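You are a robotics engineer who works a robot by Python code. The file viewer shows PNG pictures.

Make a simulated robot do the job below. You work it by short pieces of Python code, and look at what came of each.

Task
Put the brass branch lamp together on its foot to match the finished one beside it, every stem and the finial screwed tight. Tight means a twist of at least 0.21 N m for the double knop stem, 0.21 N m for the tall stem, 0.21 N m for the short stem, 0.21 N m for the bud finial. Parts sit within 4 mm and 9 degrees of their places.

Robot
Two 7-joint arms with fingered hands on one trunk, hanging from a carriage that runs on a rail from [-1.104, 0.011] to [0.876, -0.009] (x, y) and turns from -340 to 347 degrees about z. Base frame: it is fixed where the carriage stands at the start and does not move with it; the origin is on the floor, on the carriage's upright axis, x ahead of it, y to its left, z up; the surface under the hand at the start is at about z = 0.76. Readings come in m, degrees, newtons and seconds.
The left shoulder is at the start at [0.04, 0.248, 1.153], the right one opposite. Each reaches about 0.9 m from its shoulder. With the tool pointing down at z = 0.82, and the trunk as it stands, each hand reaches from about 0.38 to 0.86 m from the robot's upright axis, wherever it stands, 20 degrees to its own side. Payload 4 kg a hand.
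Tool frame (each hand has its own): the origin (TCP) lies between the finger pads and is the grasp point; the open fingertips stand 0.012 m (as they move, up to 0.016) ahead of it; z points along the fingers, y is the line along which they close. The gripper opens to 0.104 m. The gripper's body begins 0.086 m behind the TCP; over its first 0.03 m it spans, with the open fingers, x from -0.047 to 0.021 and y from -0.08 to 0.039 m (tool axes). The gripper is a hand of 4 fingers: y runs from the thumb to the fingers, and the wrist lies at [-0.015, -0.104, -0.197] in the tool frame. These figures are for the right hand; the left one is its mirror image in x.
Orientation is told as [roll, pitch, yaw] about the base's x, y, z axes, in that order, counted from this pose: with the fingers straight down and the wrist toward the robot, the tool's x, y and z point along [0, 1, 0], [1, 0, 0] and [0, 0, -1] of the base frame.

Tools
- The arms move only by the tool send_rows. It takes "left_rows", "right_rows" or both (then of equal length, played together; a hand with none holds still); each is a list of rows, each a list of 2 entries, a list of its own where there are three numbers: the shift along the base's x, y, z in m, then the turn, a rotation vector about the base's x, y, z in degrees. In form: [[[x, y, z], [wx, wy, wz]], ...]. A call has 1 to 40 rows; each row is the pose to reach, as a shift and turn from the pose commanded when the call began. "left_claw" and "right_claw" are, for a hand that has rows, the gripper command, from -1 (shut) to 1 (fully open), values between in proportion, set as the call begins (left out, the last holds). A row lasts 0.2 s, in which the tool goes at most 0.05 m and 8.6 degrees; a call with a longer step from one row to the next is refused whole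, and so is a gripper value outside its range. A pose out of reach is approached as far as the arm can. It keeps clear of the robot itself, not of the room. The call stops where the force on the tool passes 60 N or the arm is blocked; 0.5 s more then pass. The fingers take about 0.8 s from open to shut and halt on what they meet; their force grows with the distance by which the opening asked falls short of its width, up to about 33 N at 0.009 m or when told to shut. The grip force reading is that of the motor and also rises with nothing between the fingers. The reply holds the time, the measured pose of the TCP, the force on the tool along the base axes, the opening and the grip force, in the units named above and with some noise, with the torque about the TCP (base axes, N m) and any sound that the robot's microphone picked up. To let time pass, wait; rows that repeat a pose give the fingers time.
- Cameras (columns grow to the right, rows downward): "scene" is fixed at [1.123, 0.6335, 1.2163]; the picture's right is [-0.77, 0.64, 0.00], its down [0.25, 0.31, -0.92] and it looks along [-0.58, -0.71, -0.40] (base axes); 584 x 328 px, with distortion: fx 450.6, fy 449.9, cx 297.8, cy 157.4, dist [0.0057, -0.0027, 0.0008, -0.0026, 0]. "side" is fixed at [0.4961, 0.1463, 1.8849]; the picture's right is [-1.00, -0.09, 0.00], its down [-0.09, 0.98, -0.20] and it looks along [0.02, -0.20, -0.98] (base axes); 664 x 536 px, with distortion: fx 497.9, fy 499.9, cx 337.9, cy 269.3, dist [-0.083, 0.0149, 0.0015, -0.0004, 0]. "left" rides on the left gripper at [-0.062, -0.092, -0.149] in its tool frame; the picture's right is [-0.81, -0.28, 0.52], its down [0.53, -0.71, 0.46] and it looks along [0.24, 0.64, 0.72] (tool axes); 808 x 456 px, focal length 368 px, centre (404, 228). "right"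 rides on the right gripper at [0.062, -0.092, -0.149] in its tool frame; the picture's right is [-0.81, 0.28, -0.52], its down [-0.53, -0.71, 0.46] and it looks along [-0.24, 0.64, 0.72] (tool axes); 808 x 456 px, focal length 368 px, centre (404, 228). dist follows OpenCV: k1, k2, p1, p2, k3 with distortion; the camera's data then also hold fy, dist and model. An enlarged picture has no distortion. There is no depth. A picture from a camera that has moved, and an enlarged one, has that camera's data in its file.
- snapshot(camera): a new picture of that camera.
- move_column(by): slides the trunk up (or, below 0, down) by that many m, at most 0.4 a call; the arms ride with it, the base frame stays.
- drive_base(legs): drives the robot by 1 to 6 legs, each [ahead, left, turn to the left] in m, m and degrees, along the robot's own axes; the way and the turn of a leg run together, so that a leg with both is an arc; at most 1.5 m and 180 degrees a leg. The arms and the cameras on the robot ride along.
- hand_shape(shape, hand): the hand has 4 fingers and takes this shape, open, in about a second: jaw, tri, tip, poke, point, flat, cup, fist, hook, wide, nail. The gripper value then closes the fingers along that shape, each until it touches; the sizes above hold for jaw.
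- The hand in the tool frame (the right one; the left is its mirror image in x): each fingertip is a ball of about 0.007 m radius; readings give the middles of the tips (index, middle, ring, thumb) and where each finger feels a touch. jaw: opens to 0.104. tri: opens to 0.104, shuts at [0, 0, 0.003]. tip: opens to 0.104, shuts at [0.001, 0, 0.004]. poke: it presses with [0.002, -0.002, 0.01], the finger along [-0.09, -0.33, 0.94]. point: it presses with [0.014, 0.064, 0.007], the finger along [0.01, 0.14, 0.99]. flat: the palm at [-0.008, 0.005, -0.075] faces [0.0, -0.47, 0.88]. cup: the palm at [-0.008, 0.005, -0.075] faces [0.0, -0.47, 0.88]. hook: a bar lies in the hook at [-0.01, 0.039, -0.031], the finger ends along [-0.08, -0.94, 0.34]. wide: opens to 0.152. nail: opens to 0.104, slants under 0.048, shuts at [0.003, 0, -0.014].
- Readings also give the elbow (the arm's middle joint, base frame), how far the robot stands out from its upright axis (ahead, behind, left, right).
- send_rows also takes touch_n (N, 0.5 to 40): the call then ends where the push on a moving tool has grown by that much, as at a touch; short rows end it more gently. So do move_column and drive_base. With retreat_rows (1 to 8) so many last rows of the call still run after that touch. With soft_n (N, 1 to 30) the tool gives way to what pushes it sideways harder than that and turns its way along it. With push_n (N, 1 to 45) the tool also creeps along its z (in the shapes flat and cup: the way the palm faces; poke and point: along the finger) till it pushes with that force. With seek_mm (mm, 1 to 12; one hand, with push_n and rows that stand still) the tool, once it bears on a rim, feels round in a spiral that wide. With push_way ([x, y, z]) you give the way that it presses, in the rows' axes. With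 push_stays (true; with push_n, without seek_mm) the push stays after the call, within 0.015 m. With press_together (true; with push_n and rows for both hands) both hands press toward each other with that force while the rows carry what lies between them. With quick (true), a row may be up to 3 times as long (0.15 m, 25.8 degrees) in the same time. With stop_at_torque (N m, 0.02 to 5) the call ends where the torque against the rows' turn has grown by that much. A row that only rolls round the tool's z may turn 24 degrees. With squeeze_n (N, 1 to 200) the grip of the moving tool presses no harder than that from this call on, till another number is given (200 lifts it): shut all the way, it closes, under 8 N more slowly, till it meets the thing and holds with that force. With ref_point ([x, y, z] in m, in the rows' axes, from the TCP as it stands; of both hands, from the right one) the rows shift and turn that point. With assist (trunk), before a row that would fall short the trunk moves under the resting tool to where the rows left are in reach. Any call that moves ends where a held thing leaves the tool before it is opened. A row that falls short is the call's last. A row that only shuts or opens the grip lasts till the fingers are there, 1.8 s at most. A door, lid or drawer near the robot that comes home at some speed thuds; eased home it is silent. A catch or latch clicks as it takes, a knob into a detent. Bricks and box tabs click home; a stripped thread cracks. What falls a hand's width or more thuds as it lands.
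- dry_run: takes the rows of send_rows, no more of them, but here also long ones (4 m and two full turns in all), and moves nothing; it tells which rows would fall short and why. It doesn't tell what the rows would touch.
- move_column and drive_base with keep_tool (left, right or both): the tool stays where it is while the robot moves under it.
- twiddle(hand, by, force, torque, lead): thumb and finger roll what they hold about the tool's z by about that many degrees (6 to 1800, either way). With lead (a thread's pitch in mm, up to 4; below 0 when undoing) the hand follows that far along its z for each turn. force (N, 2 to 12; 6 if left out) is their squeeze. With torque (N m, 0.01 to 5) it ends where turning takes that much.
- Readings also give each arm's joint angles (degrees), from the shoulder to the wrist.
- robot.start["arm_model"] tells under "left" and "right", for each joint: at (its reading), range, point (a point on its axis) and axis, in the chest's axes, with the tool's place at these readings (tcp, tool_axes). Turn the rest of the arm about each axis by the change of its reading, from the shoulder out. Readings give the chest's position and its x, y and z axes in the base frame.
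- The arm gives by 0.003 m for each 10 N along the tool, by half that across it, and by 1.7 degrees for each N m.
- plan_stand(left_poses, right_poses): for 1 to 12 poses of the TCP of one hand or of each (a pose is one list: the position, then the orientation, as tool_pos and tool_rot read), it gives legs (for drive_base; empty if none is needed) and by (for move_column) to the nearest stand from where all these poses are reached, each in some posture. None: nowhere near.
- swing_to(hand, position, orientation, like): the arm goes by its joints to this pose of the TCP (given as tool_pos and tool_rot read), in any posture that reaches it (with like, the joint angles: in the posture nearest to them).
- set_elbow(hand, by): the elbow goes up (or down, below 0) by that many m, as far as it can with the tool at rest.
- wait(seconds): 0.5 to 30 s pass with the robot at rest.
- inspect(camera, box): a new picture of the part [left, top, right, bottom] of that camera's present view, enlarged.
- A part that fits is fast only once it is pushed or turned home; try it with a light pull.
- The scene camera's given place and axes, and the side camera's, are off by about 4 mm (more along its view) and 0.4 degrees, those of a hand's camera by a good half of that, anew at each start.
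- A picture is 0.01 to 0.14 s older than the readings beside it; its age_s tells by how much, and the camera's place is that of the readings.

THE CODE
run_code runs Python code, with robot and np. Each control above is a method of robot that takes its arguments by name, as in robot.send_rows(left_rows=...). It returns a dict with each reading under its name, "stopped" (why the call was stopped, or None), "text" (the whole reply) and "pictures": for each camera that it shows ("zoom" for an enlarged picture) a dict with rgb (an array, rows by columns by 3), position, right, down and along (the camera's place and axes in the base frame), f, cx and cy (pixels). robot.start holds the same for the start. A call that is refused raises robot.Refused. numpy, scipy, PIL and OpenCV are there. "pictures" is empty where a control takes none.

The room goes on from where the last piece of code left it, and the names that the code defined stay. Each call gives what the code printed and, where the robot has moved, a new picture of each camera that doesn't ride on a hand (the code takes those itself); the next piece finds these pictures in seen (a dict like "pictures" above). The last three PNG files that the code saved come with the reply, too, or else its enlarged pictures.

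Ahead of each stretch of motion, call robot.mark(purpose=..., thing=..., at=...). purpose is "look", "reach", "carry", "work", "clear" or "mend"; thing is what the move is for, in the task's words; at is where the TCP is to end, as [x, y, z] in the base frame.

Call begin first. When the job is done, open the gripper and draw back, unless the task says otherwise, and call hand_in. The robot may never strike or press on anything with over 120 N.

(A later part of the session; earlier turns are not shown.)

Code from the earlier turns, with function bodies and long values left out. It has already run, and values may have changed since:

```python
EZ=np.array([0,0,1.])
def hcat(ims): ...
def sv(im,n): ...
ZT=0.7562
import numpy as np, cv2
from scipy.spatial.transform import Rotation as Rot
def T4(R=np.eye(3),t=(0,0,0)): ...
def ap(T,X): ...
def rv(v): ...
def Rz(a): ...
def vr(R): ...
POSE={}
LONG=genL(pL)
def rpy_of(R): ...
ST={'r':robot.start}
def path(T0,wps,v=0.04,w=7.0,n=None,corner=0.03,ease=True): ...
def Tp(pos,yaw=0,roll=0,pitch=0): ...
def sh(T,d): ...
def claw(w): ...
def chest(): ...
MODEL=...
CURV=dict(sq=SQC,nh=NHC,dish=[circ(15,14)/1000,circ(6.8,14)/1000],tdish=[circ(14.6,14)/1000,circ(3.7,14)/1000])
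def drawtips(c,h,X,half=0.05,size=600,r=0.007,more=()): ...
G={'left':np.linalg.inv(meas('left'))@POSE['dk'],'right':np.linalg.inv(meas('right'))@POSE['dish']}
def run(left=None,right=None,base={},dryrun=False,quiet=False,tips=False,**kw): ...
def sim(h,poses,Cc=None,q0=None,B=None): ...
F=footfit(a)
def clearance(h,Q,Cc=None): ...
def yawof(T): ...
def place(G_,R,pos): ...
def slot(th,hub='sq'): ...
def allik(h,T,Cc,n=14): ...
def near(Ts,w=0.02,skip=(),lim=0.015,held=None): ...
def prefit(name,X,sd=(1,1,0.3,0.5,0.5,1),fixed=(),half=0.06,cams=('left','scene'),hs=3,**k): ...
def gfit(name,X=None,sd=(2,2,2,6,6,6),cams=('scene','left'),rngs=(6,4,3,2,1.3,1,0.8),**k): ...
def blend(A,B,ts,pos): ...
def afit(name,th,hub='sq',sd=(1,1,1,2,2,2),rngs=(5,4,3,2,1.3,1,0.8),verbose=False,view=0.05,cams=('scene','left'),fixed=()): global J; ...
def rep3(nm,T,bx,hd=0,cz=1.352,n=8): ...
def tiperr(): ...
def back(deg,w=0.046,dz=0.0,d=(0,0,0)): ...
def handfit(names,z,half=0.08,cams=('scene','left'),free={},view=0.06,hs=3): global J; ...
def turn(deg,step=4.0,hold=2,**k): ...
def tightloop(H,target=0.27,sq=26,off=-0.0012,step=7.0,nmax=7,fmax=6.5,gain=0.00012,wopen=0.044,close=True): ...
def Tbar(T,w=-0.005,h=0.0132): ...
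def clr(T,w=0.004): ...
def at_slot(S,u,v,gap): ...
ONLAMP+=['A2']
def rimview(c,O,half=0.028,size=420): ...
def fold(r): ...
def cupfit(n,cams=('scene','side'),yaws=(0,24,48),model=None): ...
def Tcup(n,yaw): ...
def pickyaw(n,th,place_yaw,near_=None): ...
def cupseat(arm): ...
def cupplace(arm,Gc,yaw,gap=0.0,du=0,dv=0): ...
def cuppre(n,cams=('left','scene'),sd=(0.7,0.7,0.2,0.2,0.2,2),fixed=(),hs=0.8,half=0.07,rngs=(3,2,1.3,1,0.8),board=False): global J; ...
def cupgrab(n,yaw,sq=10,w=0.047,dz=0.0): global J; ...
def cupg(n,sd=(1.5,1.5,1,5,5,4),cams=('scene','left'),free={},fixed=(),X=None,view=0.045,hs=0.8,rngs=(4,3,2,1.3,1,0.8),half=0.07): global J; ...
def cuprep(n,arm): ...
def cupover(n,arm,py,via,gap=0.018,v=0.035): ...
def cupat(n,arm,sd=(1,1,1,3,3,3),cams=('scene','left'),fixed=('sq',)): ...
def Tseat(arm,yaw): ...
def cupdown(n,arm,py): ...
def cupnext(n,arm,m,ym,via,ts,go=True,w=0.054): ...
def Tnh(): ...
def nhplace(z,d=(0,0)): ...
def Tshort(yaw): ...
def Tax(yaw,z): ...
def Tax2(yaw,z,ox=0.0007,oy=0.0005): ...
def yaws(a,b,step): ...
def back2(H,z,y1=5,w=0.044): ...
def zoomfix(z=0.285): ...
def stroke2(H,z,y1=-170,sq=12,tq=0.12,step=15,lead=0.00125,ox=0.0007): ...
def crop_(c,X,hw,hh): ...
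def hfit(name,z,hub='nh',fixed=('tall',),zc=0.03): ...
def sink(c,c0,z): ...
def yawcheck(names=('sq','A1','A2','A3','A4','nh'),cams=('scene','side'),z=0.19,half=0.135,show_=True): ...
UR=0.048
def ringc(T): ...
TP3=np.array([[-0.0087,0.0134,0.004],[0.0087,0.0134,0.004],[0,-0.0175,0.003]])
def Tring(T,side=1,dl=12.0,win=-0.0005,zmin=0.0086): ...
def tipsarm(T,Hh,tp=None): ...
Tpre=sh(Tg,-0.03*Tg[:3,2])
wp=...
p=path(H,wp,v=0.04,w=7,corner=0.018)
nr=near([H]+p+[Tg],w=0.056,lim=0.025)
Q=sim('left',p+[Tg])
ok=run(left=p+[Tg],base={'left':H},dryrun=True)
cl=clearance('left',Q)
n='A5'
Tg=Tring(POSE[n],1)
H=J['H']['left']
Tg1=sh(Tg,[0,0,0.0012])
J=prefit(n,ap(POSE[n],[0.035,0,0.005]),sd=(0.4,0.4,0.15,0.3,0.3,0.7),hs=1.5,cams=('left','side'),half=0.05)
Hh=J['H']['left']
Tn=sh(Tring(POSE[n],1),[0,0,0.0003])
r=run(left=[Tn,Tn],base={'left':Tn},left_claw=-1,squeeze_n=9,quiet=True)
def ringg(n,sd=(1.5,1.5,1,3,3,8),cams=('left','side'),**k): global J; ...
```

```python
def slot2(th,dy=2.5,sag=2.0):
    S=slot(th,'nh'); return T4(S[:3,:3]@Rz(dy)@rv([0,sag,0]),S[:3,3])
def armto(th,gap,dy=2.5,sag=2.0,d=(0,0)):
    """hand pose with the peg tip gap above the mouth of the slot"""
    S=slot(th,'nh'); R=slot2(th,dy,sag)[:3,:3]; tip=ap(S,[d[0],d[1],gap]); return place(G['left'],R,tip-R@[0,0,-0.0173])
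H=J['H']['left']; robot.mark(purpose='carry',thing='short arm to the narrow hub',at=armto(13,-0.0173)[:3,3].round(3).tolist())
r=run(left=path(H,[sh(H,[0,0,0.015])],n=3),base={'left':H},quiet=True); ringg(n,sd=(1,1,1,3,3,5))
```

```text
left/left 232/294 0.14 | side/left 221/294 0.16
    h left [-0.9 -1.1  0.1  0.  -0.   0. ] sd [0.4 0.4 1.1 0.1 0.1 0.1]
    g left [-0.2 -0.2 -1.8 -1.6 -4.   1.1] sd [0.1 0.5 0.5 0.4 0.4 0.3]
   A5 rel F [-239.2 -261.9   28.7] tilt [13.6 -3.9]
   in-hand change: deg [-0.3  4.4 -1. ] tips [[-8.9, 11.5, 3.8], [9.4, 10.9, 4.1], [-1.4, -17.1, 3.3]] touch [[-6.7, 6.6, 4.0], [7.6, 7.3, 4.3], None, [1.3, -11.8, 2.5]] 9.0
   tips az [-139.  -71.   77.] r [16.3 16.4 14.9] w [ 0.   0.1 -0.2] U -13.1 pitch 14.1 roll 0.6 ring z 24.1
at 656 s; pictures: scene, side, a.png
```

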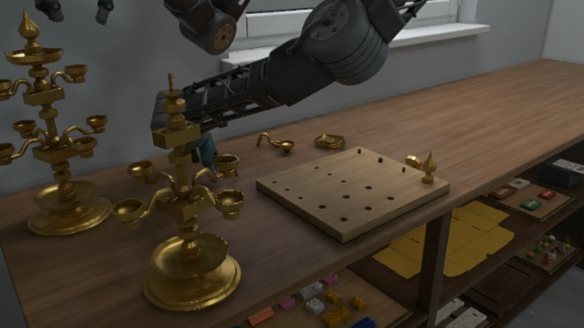

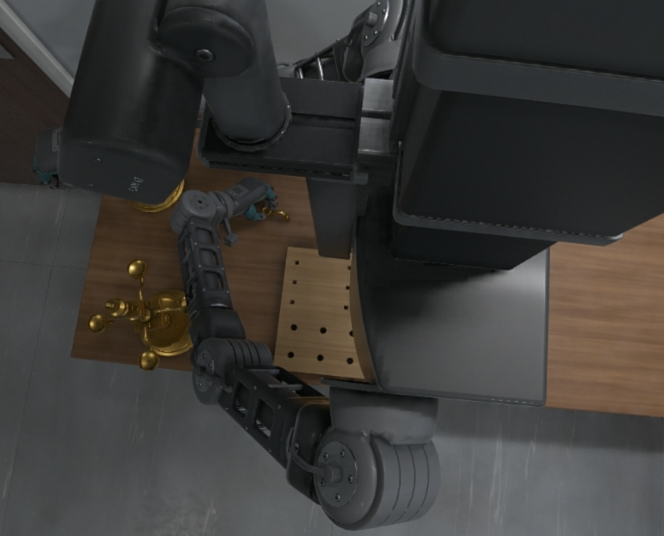

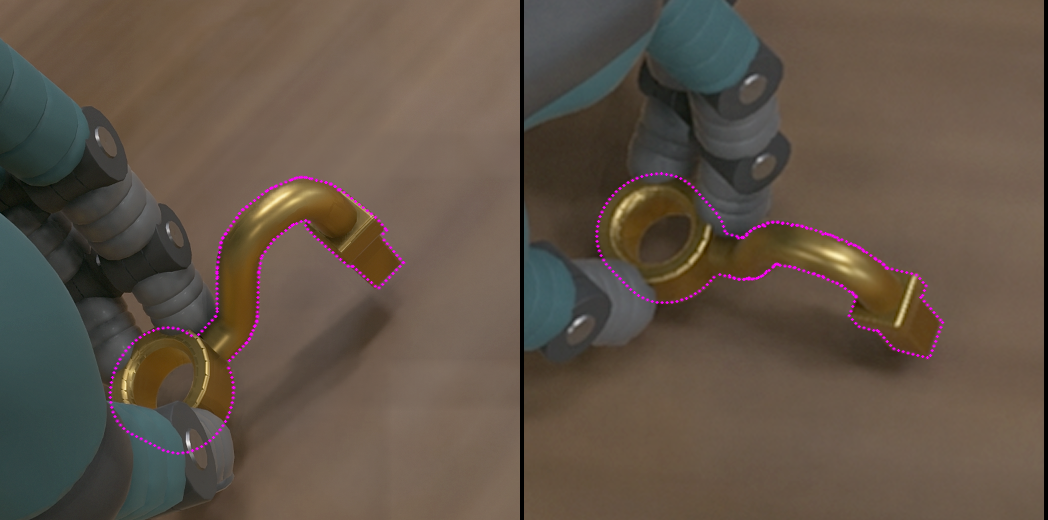

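```python
Gprev=G['left'].copy(); ringg(n,sd=(1,1,1,2,2,3)); creep=np.linalg.norm(vr(G['left'][:3,:3]@Gprev[:3,:3].T)); print('creep',creep)
H=J['H']['left']; Tpre=armto(13,0.012); print(np.round(Tpre[:3,3],3),np.round(rpy_of(Tpre[:3,:3]),1))
wp=[sh(H,[0,0,0.02])]+blend(H,Tpre,[0.15,0.4,0.6,0.8,0.95],[[0.70,-0.13,0.88],[0.72,0.02,1.01],[0.79,0.15,1.06],[0.89,0.185,1.07],[0.96,0.15,1.07]])+[sh(Tpre,0.012*EZ),Tpre]
p=path(H,wp,v=0.04,w=7,corner=0.02); print(len(p)); nr=near(p[2:]+[armto(13,-0.0173)],w=0.012,skip=(n,'nh'),held=(n,G['left']),lim=0.03); Q=sim('left',p)
ok=run(left=p+[armto(13,-0.0173)],base={'left':H},dryrun=True); cl=clearance('left',Q[2:])
if creep<2.5 and ok and min([v_[0] for k,v_ in nr.items() if k not in('short','tall')]+[99])>8 and min([v[0] for k,v in cl.items() if k not in('table','short','fin')]+[1])>0.02:
    r=run(left=p,base={'left':H}); afit(n,13,'nh',sd=(1.5,1.5,1.5,4,4,4),fixed=('short',))
```

```text
left/left 232/294 0.12 | side/left 221/294 0.14
    h left [-0.4 -0.9  0.   0.  -0.   0. ] sd [0.4 0.4 1.1 0.1 0.1 0.1]
    g left [-0.  -0.6 -0.7 -0.1  0.  -0. ] sd [0.1 0.5 0.5 0.4 0.4 0.3]
   A5 rel F [-239.1 -262.2   28. ] tilt [13.6 -3.8]
   in-hand change: deg [-0.1  0.   0. ] tips [[-8.9, 11.5, 3.8], [9.4, 10.9, 4.1], [-1.4, -17.1, 3.3]] touch [[-6.7, 6.6, 4.0], [7.6, 7.3, 4.3], None, [1.3, -11.8, 2.5]] 9.0
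   tips az [-141.  -70.   77.] r [15.8 15.8 15.5] w [0.7 0.8 0.5] U -13.1 pitch 14.1 roll 0.6 ring z 23.4
creep 0.06584856428017247
[0.954 0.094 1.05 ] [ -0.6  -2.4 -91.8]
23
  near {'tall': (np.float64(5.4), 'held', 21), 'short': (np.float64(0.8), 'held', 20)}
  sim left [ 63.  39. -69.  86. 101. -67. -55.] e 0.000 sw 73 min j2 -7 elb [0.7  0.42 1.24] {}
24 rows: every row is in reach
   left rows 23 err mm [1.1 0.7 0.9] deg [ 0.1 -0.  -0.1]
t=661.2  {'left joints allow a turn': [130.0, -200.0], 'stands out': [0.618, 0.094, 0.512, 0.381], 'chest position': [0.4059, -0.0036, 1.3555], 'stops so far': 2}
  left tool_pos=[0.9527,0.0938,1.0551] tool_rot=[-0.6,-2.3,-91.9] force=[-0.7,-0.2,-1.6] torque=[-0.03,-0.02,-0.02] width=0.0125 finger_force=8.8 joint angles=[63.2,39.5,-68.3,86.2,100.7,-67.6,-54.2] elbow=[0.6936,0.4248,1.245]
   A5 rel F [ 23.1   3.4 278. ] tilt [-3.9  1.1]
   in-hand change: deg [-0.5  5.7  0.8] tips [[-9.1, 9.4, 3.8], [7.7, 10.9, 3.8], [-1.4, -17.1, 3.3]] touch [[-4.4, 6.2, 2.0], [6.4, 7.4, 4.6], None, [-0.1, -12.6, 3.0]] 8.8
   peg tip in slot frame [ 4.  -2.3  6.8] rot [-2.  -3.5  2.1]
at 661 s; pictures: scene, side, a.png
```

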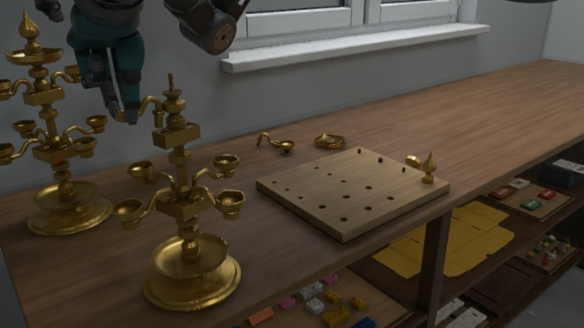

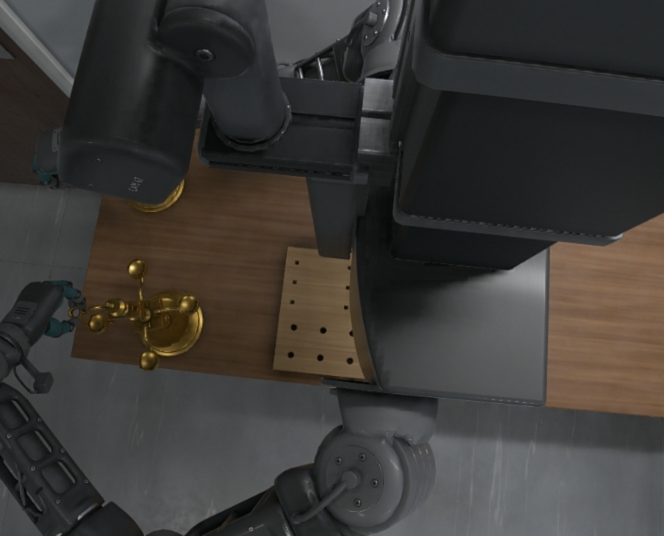

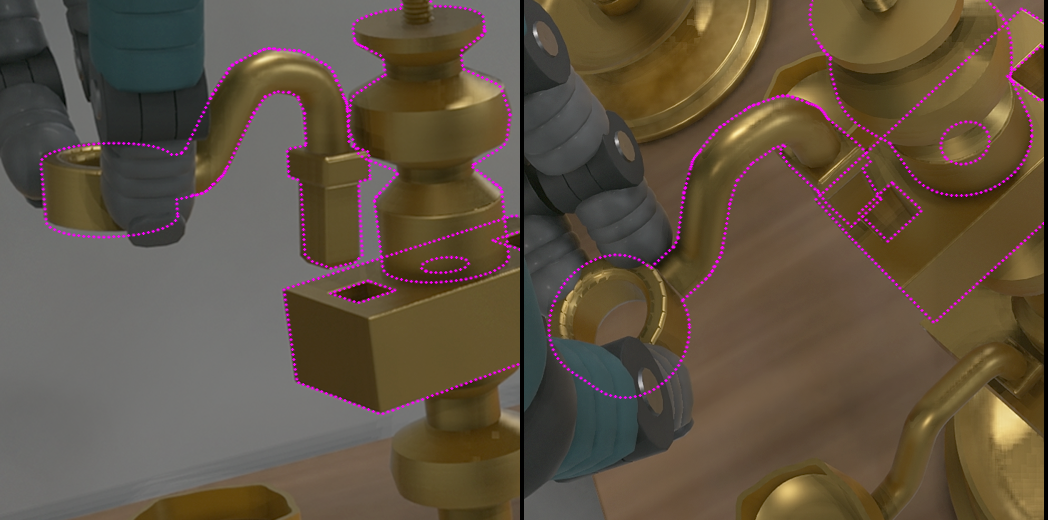

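```python
POSE['nh']=J['P']['nh']; print(yawof(POSE['nh']),np.round((POSE['nh'][:3,3]-F)*1000,1))
H=J['H']['left']; T1=armto(13,0.0035,sag=3.5,d=(0.002,0)); T2=armto(13,0.0015,sag=3.5)
r=run(left=path(H,[T1,T2],n=4,corner=0.001),base={'left':H},touch_n=2.5,quiet=True); print(r['stopped'],r['left_force'])
afit(n,13,'nh',sd=(1,1,1,3,3,3),fixed=('short',))
```

```text
12.579266421301325 [  0.   0. 234.]
None [-0.4, 0.0, -0.9]
   A5 rel F [ 21.3   3.9 270.5] tilt [2.  0.1]
   in-hand change: deg [ 0.9  1.2 -0.7] tips [[-9.1, 9.4, 3.8], [7.7, 10.9, 3.8], [-1.4, -17.1, 3.3]] touch [[-5.9, 6.5, 2.8], [6.7, 7.9, 3.4], None, [-0.3, -12.3, 2.4]] 9.3
   peg tip in slot frame [ 0.5 -0.8 -0.9] rot [0.4 2.  3.3]
at 662 s; pictures: scene, side, a.png
```

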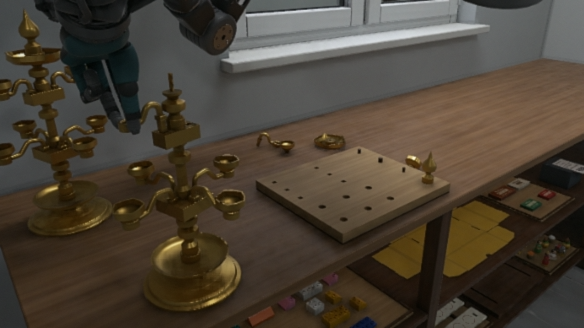

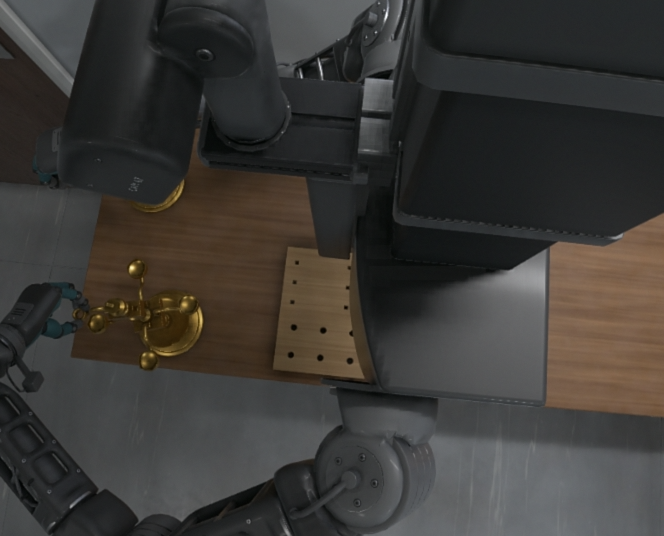

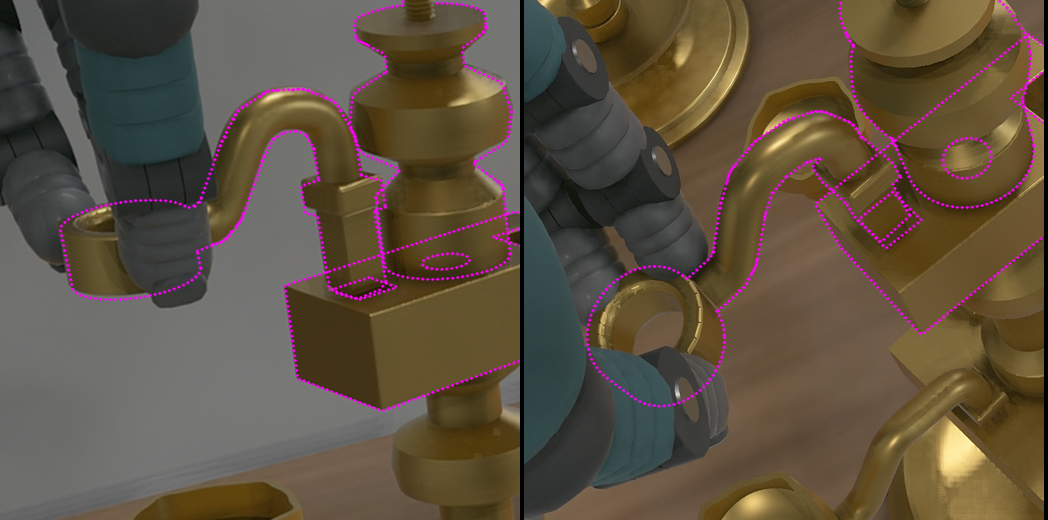

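```python
POSE['nh']=J['P']['nh']; H=J['H']['left']; T1=armto(13,-0.001,sag=2.5,d=(0.0001,0)); T2=armto(13,-0.0065,sag=2.5)
r=run(left=[T1]+path(T1,[T2],n=3,ease=False),base={'left':H},touch_n=2,quiet=True); print(r['stopped'],r['left_force'])
afit(n,13,'nh',sd=(1,1,1,3,3,3),fixed=('short',))
```

```text
None [2.1, -0.6, 0.0]
   A5 rel F [ 20.7   4.8 268.9] tilt [6.2 1.8]
   in-hand change: deg [-1.3 -3.7 -0.6] tips [[-9.2, 9.9, 3.5], [9.0, 10.7, 4.4], [-1.4, -17.1, 3.3]] touch [[-7.0, 5.5, 3.7], [6.8, 6.3, 3.3], None, [-0.7, -12.2, 2.8]] 9.4
   peg tip in slot frame [-1.2 -0.3 -2.5] rot [-0.2  6.4  2.8]
at 664 s; pictures: scene, side, a.png
```

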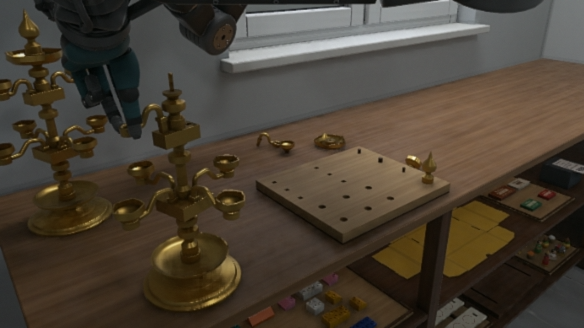

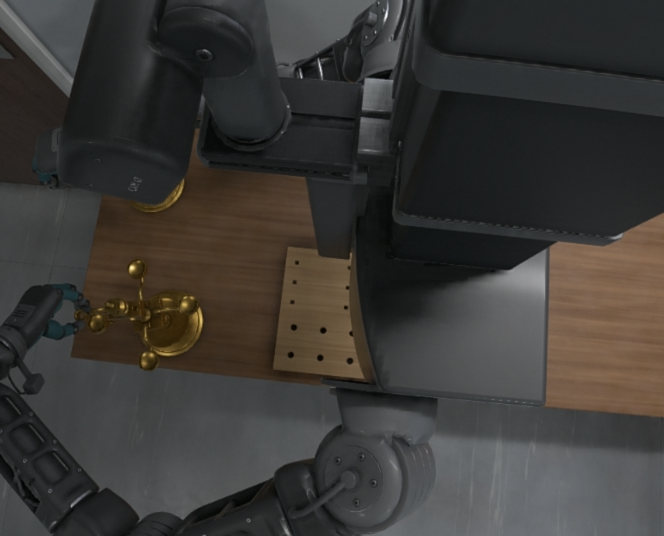

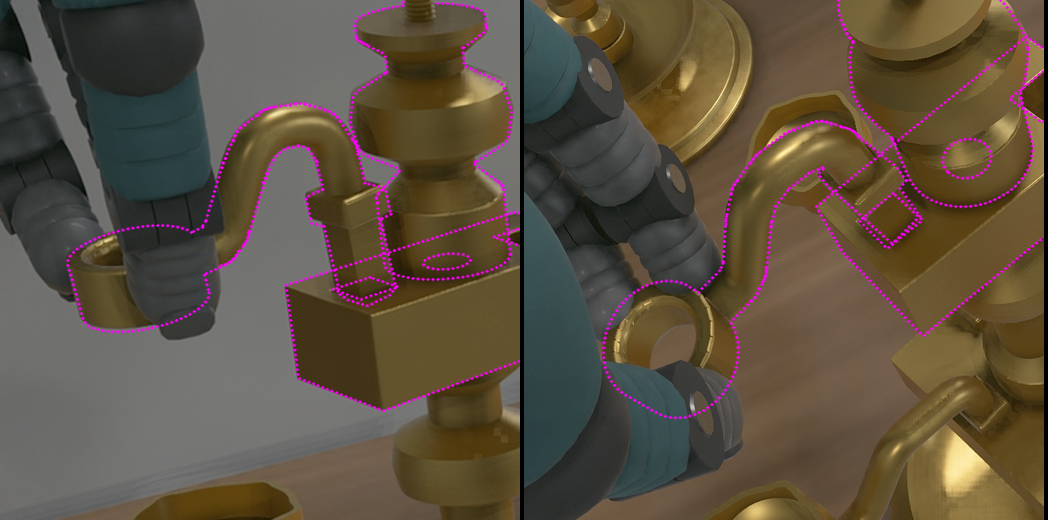

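```python
POSE['nh']=J['P']['nh']; H=J['H']['left']; T1=armto(13,-0.003,sag=4.0,d=(0.0004,0)); T2=armto(13,-0.007,sag=3.0,d=(0.0003,0))
print(np.round((T1-H)[:3,3]*1000,1),np.round((T2-H)[:3,3]*1000,1))
r=run(left=[T1]+path(T1,[T2],n=3,ease=False),base={'left':H},touch_n=3,quiet=True); print(r['stopped'],r['left_force'])
afit(n,13,'nh',sd=(1,1,1,3,3,3),fixed=('short',))
```

```text
[0.5 0.  1.5] [-0.  -0.1 -1.6]
None [0.1, -1.7, -0.5]
   A5 rel F [ 20.    4.8 263.5] tilt [2.4 2.2]
   in-hand change: deg [-1.4  1.  -1.6] tips [[-9.4, 10.5, 2.8], [9.8, 10.9, 2.9], [-1.4, -17.1, 3.3]] touch [[-7.3, 6.1, 4.0], [8.4, 6.2, 2.7], None, [-0.4, -12.0, 3.2]] 8.9
   peg tip in slot frame [-0.8 -0.3 -8. ] rot [-1.5  2.9  3.8]
at 665 s; pictures: scene, side, a.png
```

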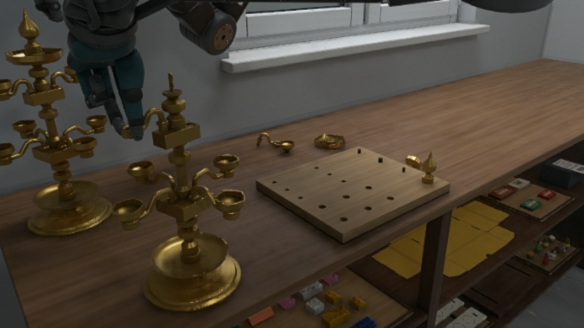

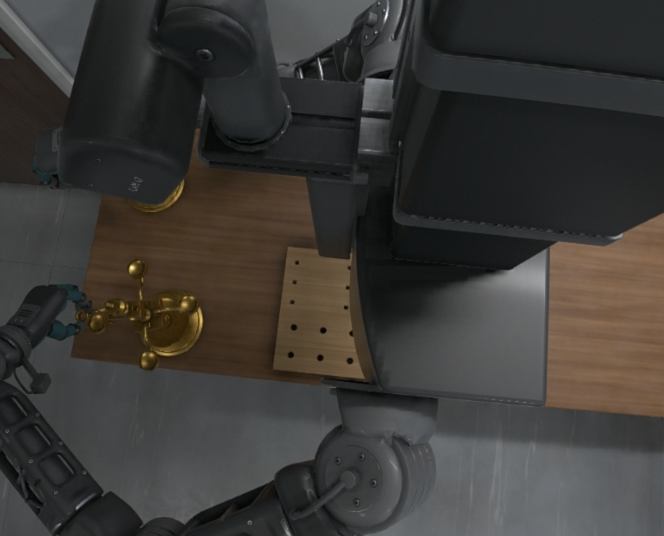

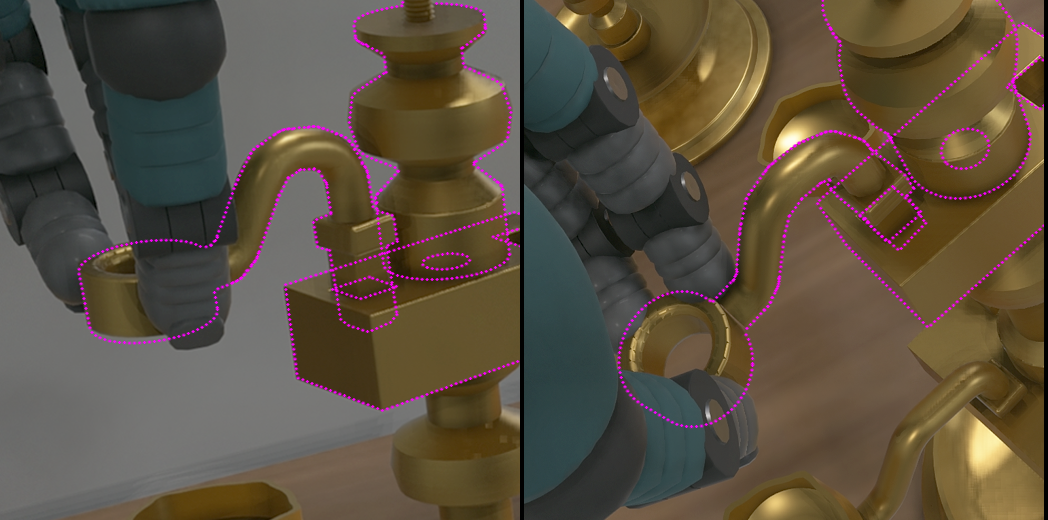

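```python
POSE['nh']=J['P']['nh']; H=J['H']['left']; T1=armto(13,-0.009,sag=1.5,d=(0.0002,0)); T2=armto(13,-0.0172,sag=1.5,d=(0.0001,0))
print(np.round((T1-H)[:3,3]*1000,1),np.round((T2-H)[:3,3]*1000,1))
r=run(left=[T1]+path(T1,[T2],n=4,ease=False),base={'left':H},touch_n=3,quiet=True); print(r['stopped'],r['left_force'])
afit(n,13,'nh',sd=(1,1,1,3,3,3),fixed=('short',))
```

```text
[ 0.7 -1.3  0.2] [ 0.6 -1.4 -8. ]
None [-1.0, 0.2, 0.6]
   A5 rel F [ 20.5   4.6 256. ] tilt [ 4.9 -0.4]
   in-hand change: deg [ 0.8 -3.6  1.7] tips [[-8.8, 9.4, 3.2], [9.8, 10.9, 2.9], [-1.4, -17.1, 3.3]] touch [[-6.9, 5.9, 3.6], [8.1, 6.8, 2.7], None, [1.6, -12.4, 3.5]] 8.8
   peg tip in slot frame [ -0.8   0.  -15.4] rot [1.5 4.7 0.5]
at 666 s; pictures: scene, side, a.png
```

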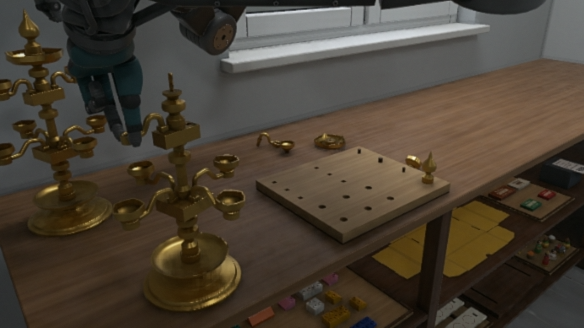

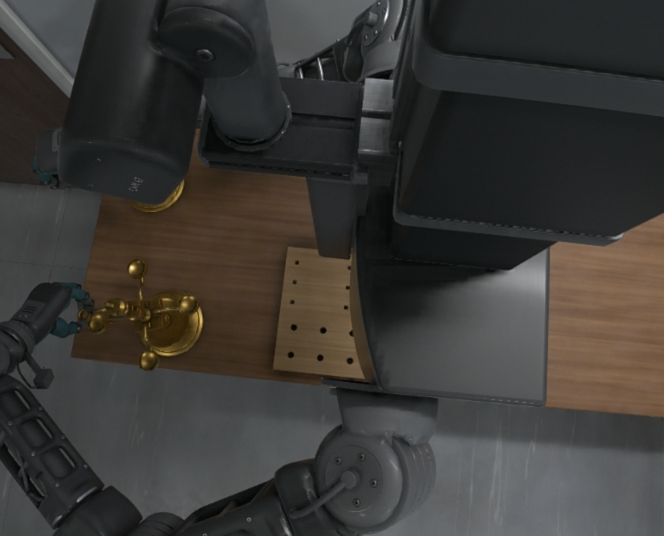

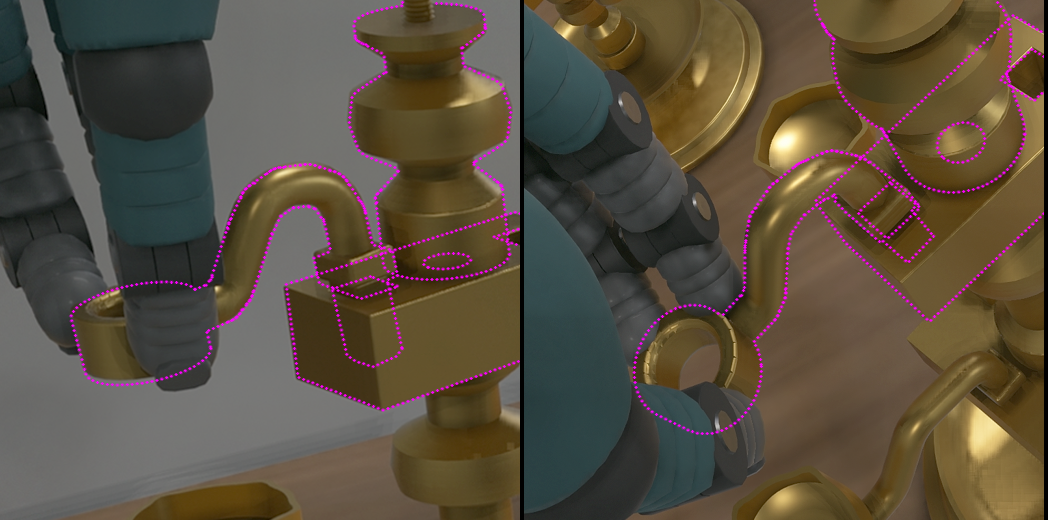

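```python
POSE['nh']=J['P']['nh']; H=J['H']['left']; T2=armto(13,-0.0176,sag=1.5,dy=3.0,d=(0.0,0))
print(np.round((T2-H)[:3,3]*1000,1),np.round(vr(T2[:3,:3]@H[:3,:3].T),1))
r=run(left=path(H,[T2],n=3),base={'left':H},touch_n=3,quiet=True); print(r['stopped'],r['left_force'])
afit(n,13,'nh',sd=(1,1,1,3,3,3),fixed=('short',))
```

```text
[-1.4  2.5  0.5] [-0.6 -3.4  2.5]
None [-2.3, -0.7, -1.4]
   A5 rel F [ 20.2   5.7 255.5] tilt [ 2.2 -0.7]
   in-hand change: deg [ 0.8 -0.9  1.2] tips [[-7.9, 11.3, 4.5], [9.8, 10.9, 2.9], [-1.7, -15.8, 4.3]] touch [[-5.8, 5.6, 4.6], [8.3, 6.0, 3.4], None, [1.1, -12.2, 4.8]] 8.7
   peg tip in slot frame [ -0.3   1.3 -15.9] rot [1.2 2.  2.1]
at 667 s; pictures: scene, side, a.png
```

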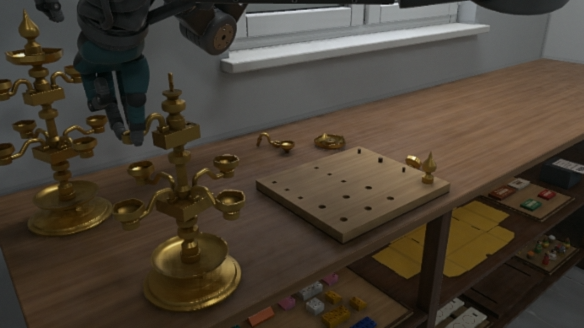

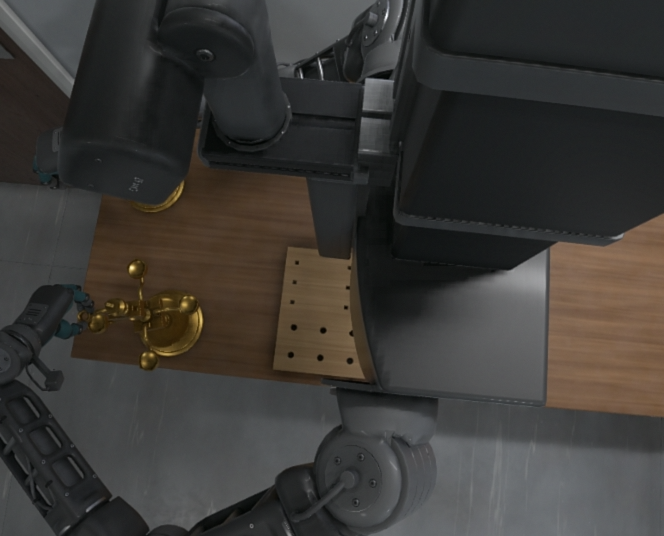

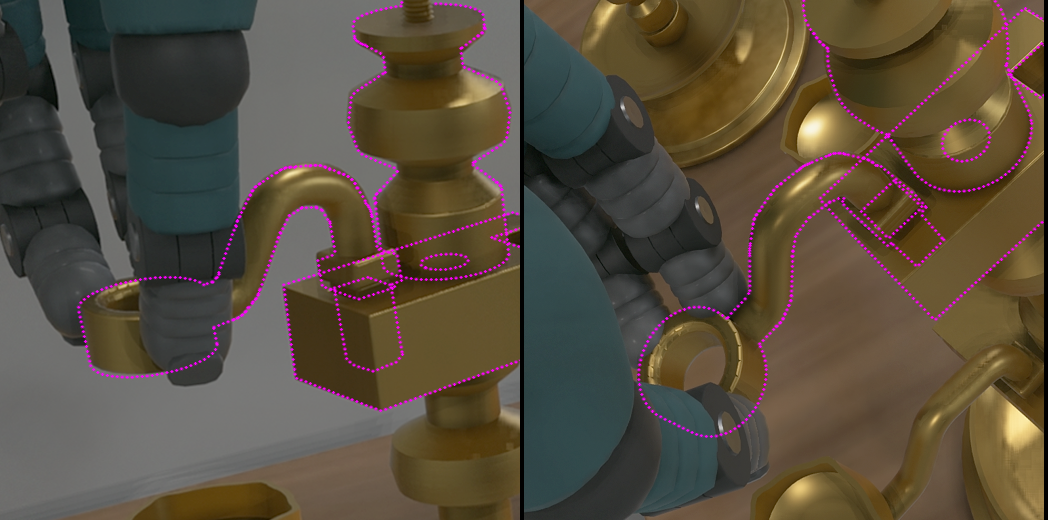

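```python
H=J['H']['left']; S=slot(13,'nh'); T2=sh(H,-0.0006*S[:3,1]+[0.0004,0,-0.0016])
r=run(left=[T2,T2],base={'left':H},touch_n=3,quiet=True); print(r['stopped'],r['left_force'])
afit(n,13,'nh',sd=(1,1,1,3,3,3),fixed=('short',))
POSE['A5']=J['W']['left'].copy(); POSE['nh']=J['P']['nh']
H=J['H']['left']; Tg=Tring(POSE['A6'],-1); print(np.round(Tg[:3,3],3),np.round(rpy_of(Tg[:3,:3]),1),tipsarm(POSE['A6'],Tg))
for bx in (0.405,0.3): rep3('A6',Tg,bx,cz=1.355)
```

```text
None [-2.4, 0.6, -0.2]
   A5 rel F [ 20.4   5.7 255.1] tilt [ 3.6 -0.4]
   in-hand change: deg [-0.1 -1.4  0.8] tips [[-7.9, 11.3, 4.5], [9.8, 10.9, 2.9], [0.3, -18.0, 4.6]] touch [[-6.2, 5.8, 3.5], [8.5, 6.7, 2.8], None, [0.4, -11.7, 3.7]] 9.2
   peg tip in slot frame [ -0.4   1.1 -16.3] rot [1.3 3.4 1.3]
[ 0.451 -0.289  0.769] [   9.1   -4.4 -125.7] ([[5.4, 16.0, 2.4], [-11.4, 12.4, -0.5], [3.4, -16.1, 1.6]], array([ 8.6, 11.4,  8.6]))
A6 bx 0.405 hd 0 cz 1.355 right {'wall': (0.069, 'elbow')}
      [  25.  -13. -109.   70. -137.   35.  146.] sw 40 elb [0.57 0.15 1.07] {}
      [  25.  -13. -109.   70.   43.  -35.  -34.] sw 40 elb [0.57 0.15 1.07] {}
A6 bx 0.3 hd 0 cz 1.355 right {'sill': (0.065, 'elbow'), 'wall': (0.069, 'elbow')}
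      [  28.  -13.  -97.   63. -121.   39.  123.] sw 40 elb [0.48 0.15 1.08] {'other': (0.048, 'wrist/elbow', 0)}
      [ 28. -13. -97.  63.  59. -39. -57.] sw 40 elb [0.48 0.15 1.08] {'other': (0.048, 'wrist/elbow', 0)}
at 668 s; pictures: scene, side, a.png
```

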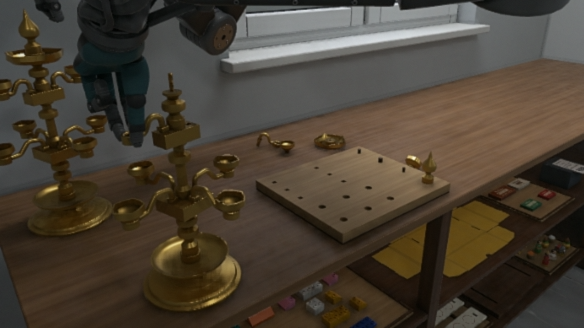

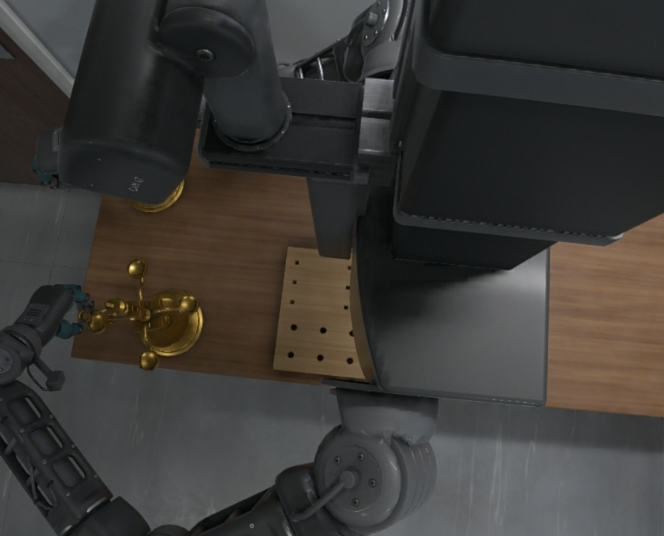

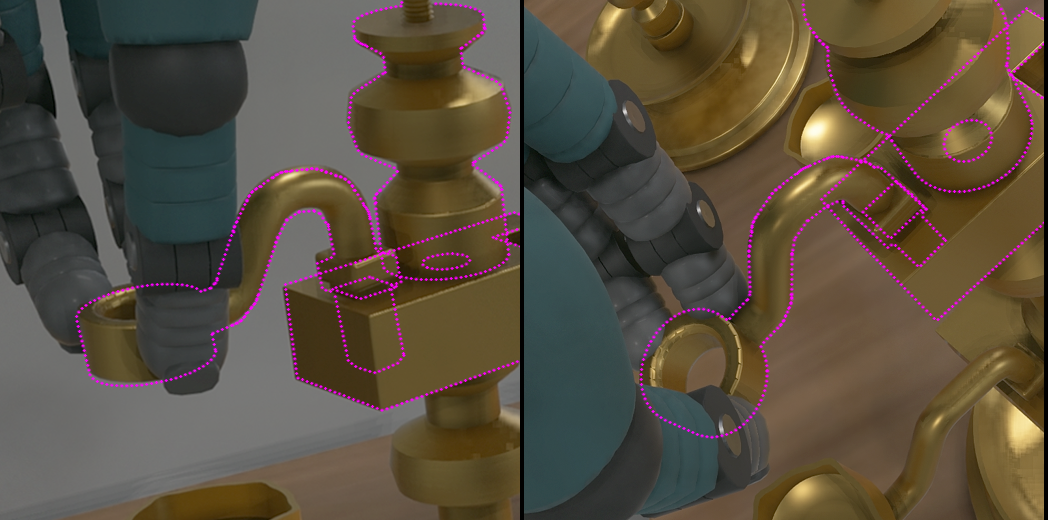

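```python
T_,cs=cupfit('c3',cams=('scene',)); POSE['c3']=T_
sv(hcat([drawtips(cs[0],None,POSE['c3'][:3,3]+[0,0,0.008],0.04,size=520,more=[(MODEL['c3'],T_,CURV['c3']),(MODEL['A6'],POSE['A6'],())])]),'a.png')
ONLAMP.append('A5'); print(MODEL['A5'] is LONG, yawof(POSE['A5']))
for py in (-60,-75,-90): 
    y_=pickyaw('c3',14.5,py,-40); print(py,y_)
for y in (-110,-90,-70,-50,-30,-10): 
    print(y,end=' '); near([Tcup('c3',y)],w=0.052,lim=0.02,skip=('c3',)); qs=allik('left',Tcup('c3',y),chest(),6); print('     ',[(np.round(q).astype(int).tolist(),{k:v for k,v in clearance('left',q).items() if k!='table'}) for q in qs[:2]])
```

```text
c3 score 172 phase 2.4 [ 0.4537 -0.2411  0.7662]
False 14.529358172581842
-60 -72.08947502347365
-75 -15.089475023473653
-90 -30.089475023473653
-110   near {'A6': (np.float64(4.8), 'middle', 0)}
      [([22, -4, -103, 84, -151, 46, 169], {}), ([27, -5, -108, 84, 31, -44, -6], {})]
-90   near {'A6': (np.float64(3.7), 'middle', 0)}
      [([28, -5, -114, 87, 9, -47, 31], {})]
-70   near {'A6': (np.float64(3.5), 'index', 0)}
      [([25, -7, -117, 86, -5, -58, 57], {})]
-50   near {'A6': (np.float64(7.9), 'index', 0)}
      [([15, -7, -112, 83, -18, -69, 70], {})]
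-30   near {'A6': (np.float64(18.2), 'index', 0)}
      [([15, -14, -117, 77, -18, -82, 91], {}), ([-17, -8, -84, 77, -52, -65, 66], {})]
-10   near {}
      [([-7, -15, -97, 68, -42, -84, 93], {}), ([7, -18, -113, 68, -23, -91, 103], {})]
at 668 s; pictures: a.png
```

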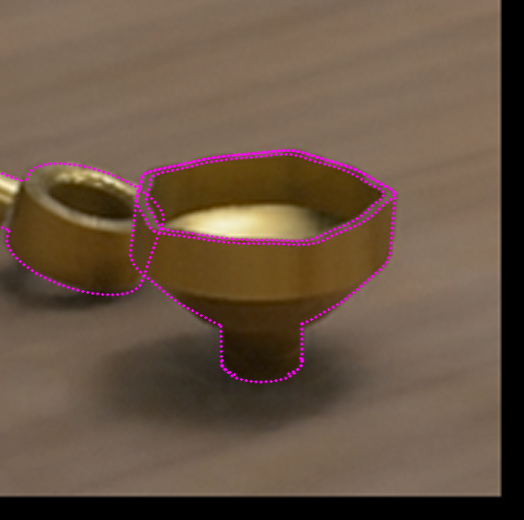

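```python
y3=pickyaw('c3',14.5,-85,-25); print(y3)
H=J['H']['left']; Tg=Tcup('c3',y3); Tpre=sh(Tg,[0,0,0.028])
wp=[sh(H,[0.004,0.002,0.04])]+blend(H,Tpre,[0.08,0.2,0.45,0.7,0.9],[[0.94,0.115,1.105],[0.82,0.07,1.10],[0.69,-0.07,0.96],[0.56,-0.18,0.87],[0.48,-0.23,0.845]])+[sh(Tpre,[0,0,0.015]),Tpre]
p=path(H,wp,v=0.045,w=7,corner=0.02); print(len(p)); nr=near([H]+p+[Tg],w=0.052,lim=0.025); Q=sim('left',p+[Tg]); print(Q[:,3].max())
ok=run(left=p+[Tg],base={'left':H},dryrun=True); cl=clearance('left',Q)
if ok and min([v[0] for k,v in nr.items() if k not in('c3',)]+[99])>6 and min([v[0] for k,v in cl.items() if k not in('table',)]+[1])>0.02:
    robot.mark(purpose='clear',thing='short arm in its slot',at=sh(H,[0,0,0.04])[:3,3].round(3).tolist())
    r=run(left=[H],base={'left':H},left_claw=claw(0.052),quiet=True); print(r['left_width'],r['left_finger_force'])
    robot.mark(purpose='reach',thing='cup',at=Tg[:3,3].round(3).tolist())
    r=run(left=p,base={'left':H}); cuppre('c3',sd=(1.2,1.2,0.2,0.2,0.2,3),hs=1.2,rngs=(5,3,2,1.3,1,0.8))
```

```text
-25.089475023473653
23
  near {'A5': (np.float64(13.8), 'thumb', 0), 'A6': (np.float64(20.9), 'index', 24), 'c3': (np.float64(5.0), 'thumb', 24), 'short': (np.float64(13.9), 'middle', 5), 'nh': (np.float64(20.5), 'index', 0)}
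  sim left [   3.  -11. -106.   75.  -31.  -80.   86.] e 0.000 sw 9 min j2 -11 elb [0.46 0.15 1.04] {'table': (0.042, 'knuckle', 23)}
130.16915786448564
24 rows: left hand would fall short: row 22, 23, 24 (row 22: the arm would meet the robot's body; short by 0.006 m and 1.0 degrees; no clear posture reaches the last pose from here; it does with the tool turned by [-6.0, -14.0, 0.0] degrees about the base axes; with assist the robot looks for a place from which the rows are in reach)
at 668 s; pictures: scene, side
```

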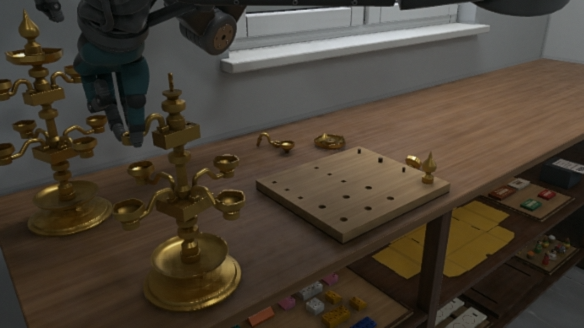

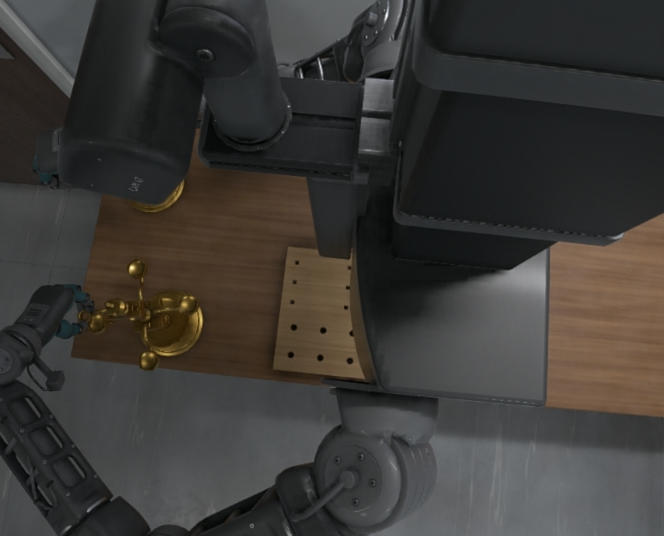

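```python
def route(Tg,pre=0.028,H=None):
    H=J['H']['left'] if H is None else H; Tpre=sh(Tg,-pre*Tg[:3,2]); e=Tpre[:3,3]
    wp=[sh(H,[0.004,0.002,0.04])]+blend(H,Tpre,[0.08,0.2,0.45,0.7,0.9],[[0.94,0.115,1.105],[0.82,0.07,1.10],[0.69,-0.07,0.96],0.55*e+0.45*np.array([0.69,-0.07,0.93]),e+[0.025,0.01,0.035]])+[sh(Tpre,-0.015*Tg[:3,2]),Tpre]
    return path(H,wp,v=0.045,w=7,corner=0.02)
for nm,Tg_ in [('c3 %d'%y,Tcup('c3',y)) for y in (-40,-48,-60,-72)]+[('A6',Tring(POSE['A6'],-1))]+[('dish %d'%y,Tp(POSE['tdish'][:3,3]+[0,0,0.016],y)) for y in (-60,-90,-120)]:
    print(nm,end=' '); run(left=route(Tg_)+[Tg_],base={'left':H},dryrun=True)
```

```text
c3 -40 24 rows: every row is in reach
c3 -48 24 rows: every row is in reach
c3 -60 24 rows: every row is in reach
c3 -72 24 rows: every row is in reach
A6 24 rows: left hand would fall short: row 24 (row 24: the arm would meet the robot's body; short by 0.019 m and 0.0 degrees; the last pose is in reach with the trunk moved by -0.05 m; with assist the robot looks for a place from which the rows are in reach)
dish -60 26 rows: every row is in reach
dish -90 26 rows: every row is in reach
dish -120 26 rows: every row is in reach
at 668 s; pictures: scene, side
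```

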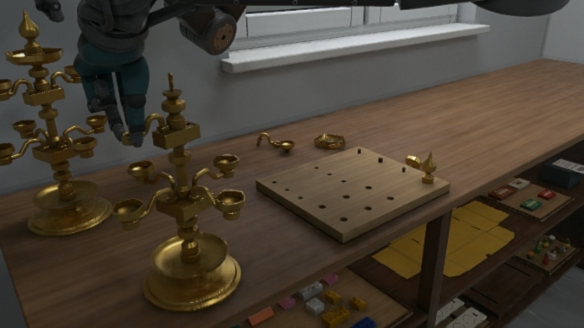

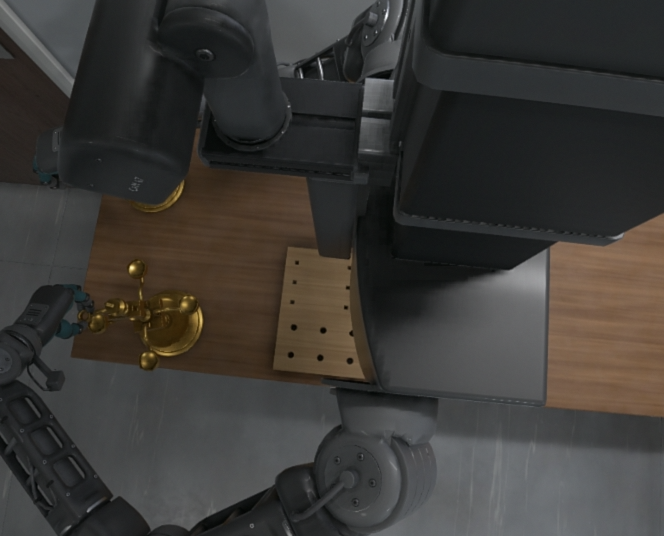

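```python
y3=-43; H=J['H']['left']; Tg=Tcup('c3',y3); p=route(Tg); nr=near([H]+p+[Tg],w=0.052,lim=0.025); Q=sim('left',p+[Tg]); print(Q[:,3].max())
ok=run(left=p+[Tg],base={'left':H},dryrun=True); cl=clearance('left',Q)
if ok and min([v[0] for k,v in nr.items() if k not in('c3',)]+[99])>6 and min([v[0] for k,v in cl.items() if k not in('table',)]+[1])>0.02:
    robot.mark(purpose='clear',thing='short arm in its slot',at=sh(H,[0,0,0.04])[:3,3].round(3).tolist())
    r=run(left=[H],base={'left':H},left_claw=claw(0.052),quiet=True); print(r['left_width'],r['left_finger_force'])
    robot.mark(purpose='reach',thing='cup',at=Tg[:3,3].round(3).tolist())
    r=run(left=p,base={'left':H}); cuppre('c3',sd=(1.2,1.2,0.2,0.2,0.2,3),hs=1.2,rngs=(5,3,2,1.3,1,0.8))
```

```text
near {'A5': (np.float64(13.8), 'thumb', 0), 'A6': (np.float64(11.2), 'index', 24), 'c3': (np.float64(5.0), 'thumb', 24), 'short': (np.float64(14.1), 'middle', 5), 'nh': (np.float64(20.5), 'index', 0)}
  sim left [   6.   -6. -105.   81.  -27.  -70.   70.] e 0.000 sw 10 min j2 -6 elb [0.47 0.18 1.04] {'table': (0.042, 'knuckle', 23)}
128.5121030440657
24 rows: every row is in reach
0.0522 0.1
   left rows 23 err mm [-1.6  0.8  0.8] deg [0.1 0.3 0. ]
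t=674.7  {'left joints allow a turn': [110.0, -10.0], 'stands out': [0.591, 0.094, 0.309, 0.381], 'chest position': [0.4061, -0.0036, 1.3555], 'stops so far': 2}
  left tool_pos=[0.4501,-0.2408,0.8167] tool_rot=[-0.1,0.3,-43.0] force=[-0.3,0.2,0.3] torque=[0.01,0.03,-0.02] width=0.052 finger_force=0.1 joint angles=[-1.2,-4.2,-97.7,87.5,-31.8,-71.6,60.2] elbow=[0.4384,0.1904,1.033]
   left/c3 381/464 0.10 | scene/c3 343/351 0.34
    h left [ 0.2 -0.8 -0.4 -0.  -0.   0. ] sd [0.4 0.4 0.5 0.1 0.1 0.1]
    p c3 [ 0.1  0.2  0.   0.1 -0.  -2.1] sd [0.3 0.4 0.2 0.2 0.2 0.7]
   c3 [ 0.4538 -0.2409  0.7662] phase 0.3 hand-off [-1.5 -0.2 45.7]
at 675 s; pictures: scene, side, a.png
```

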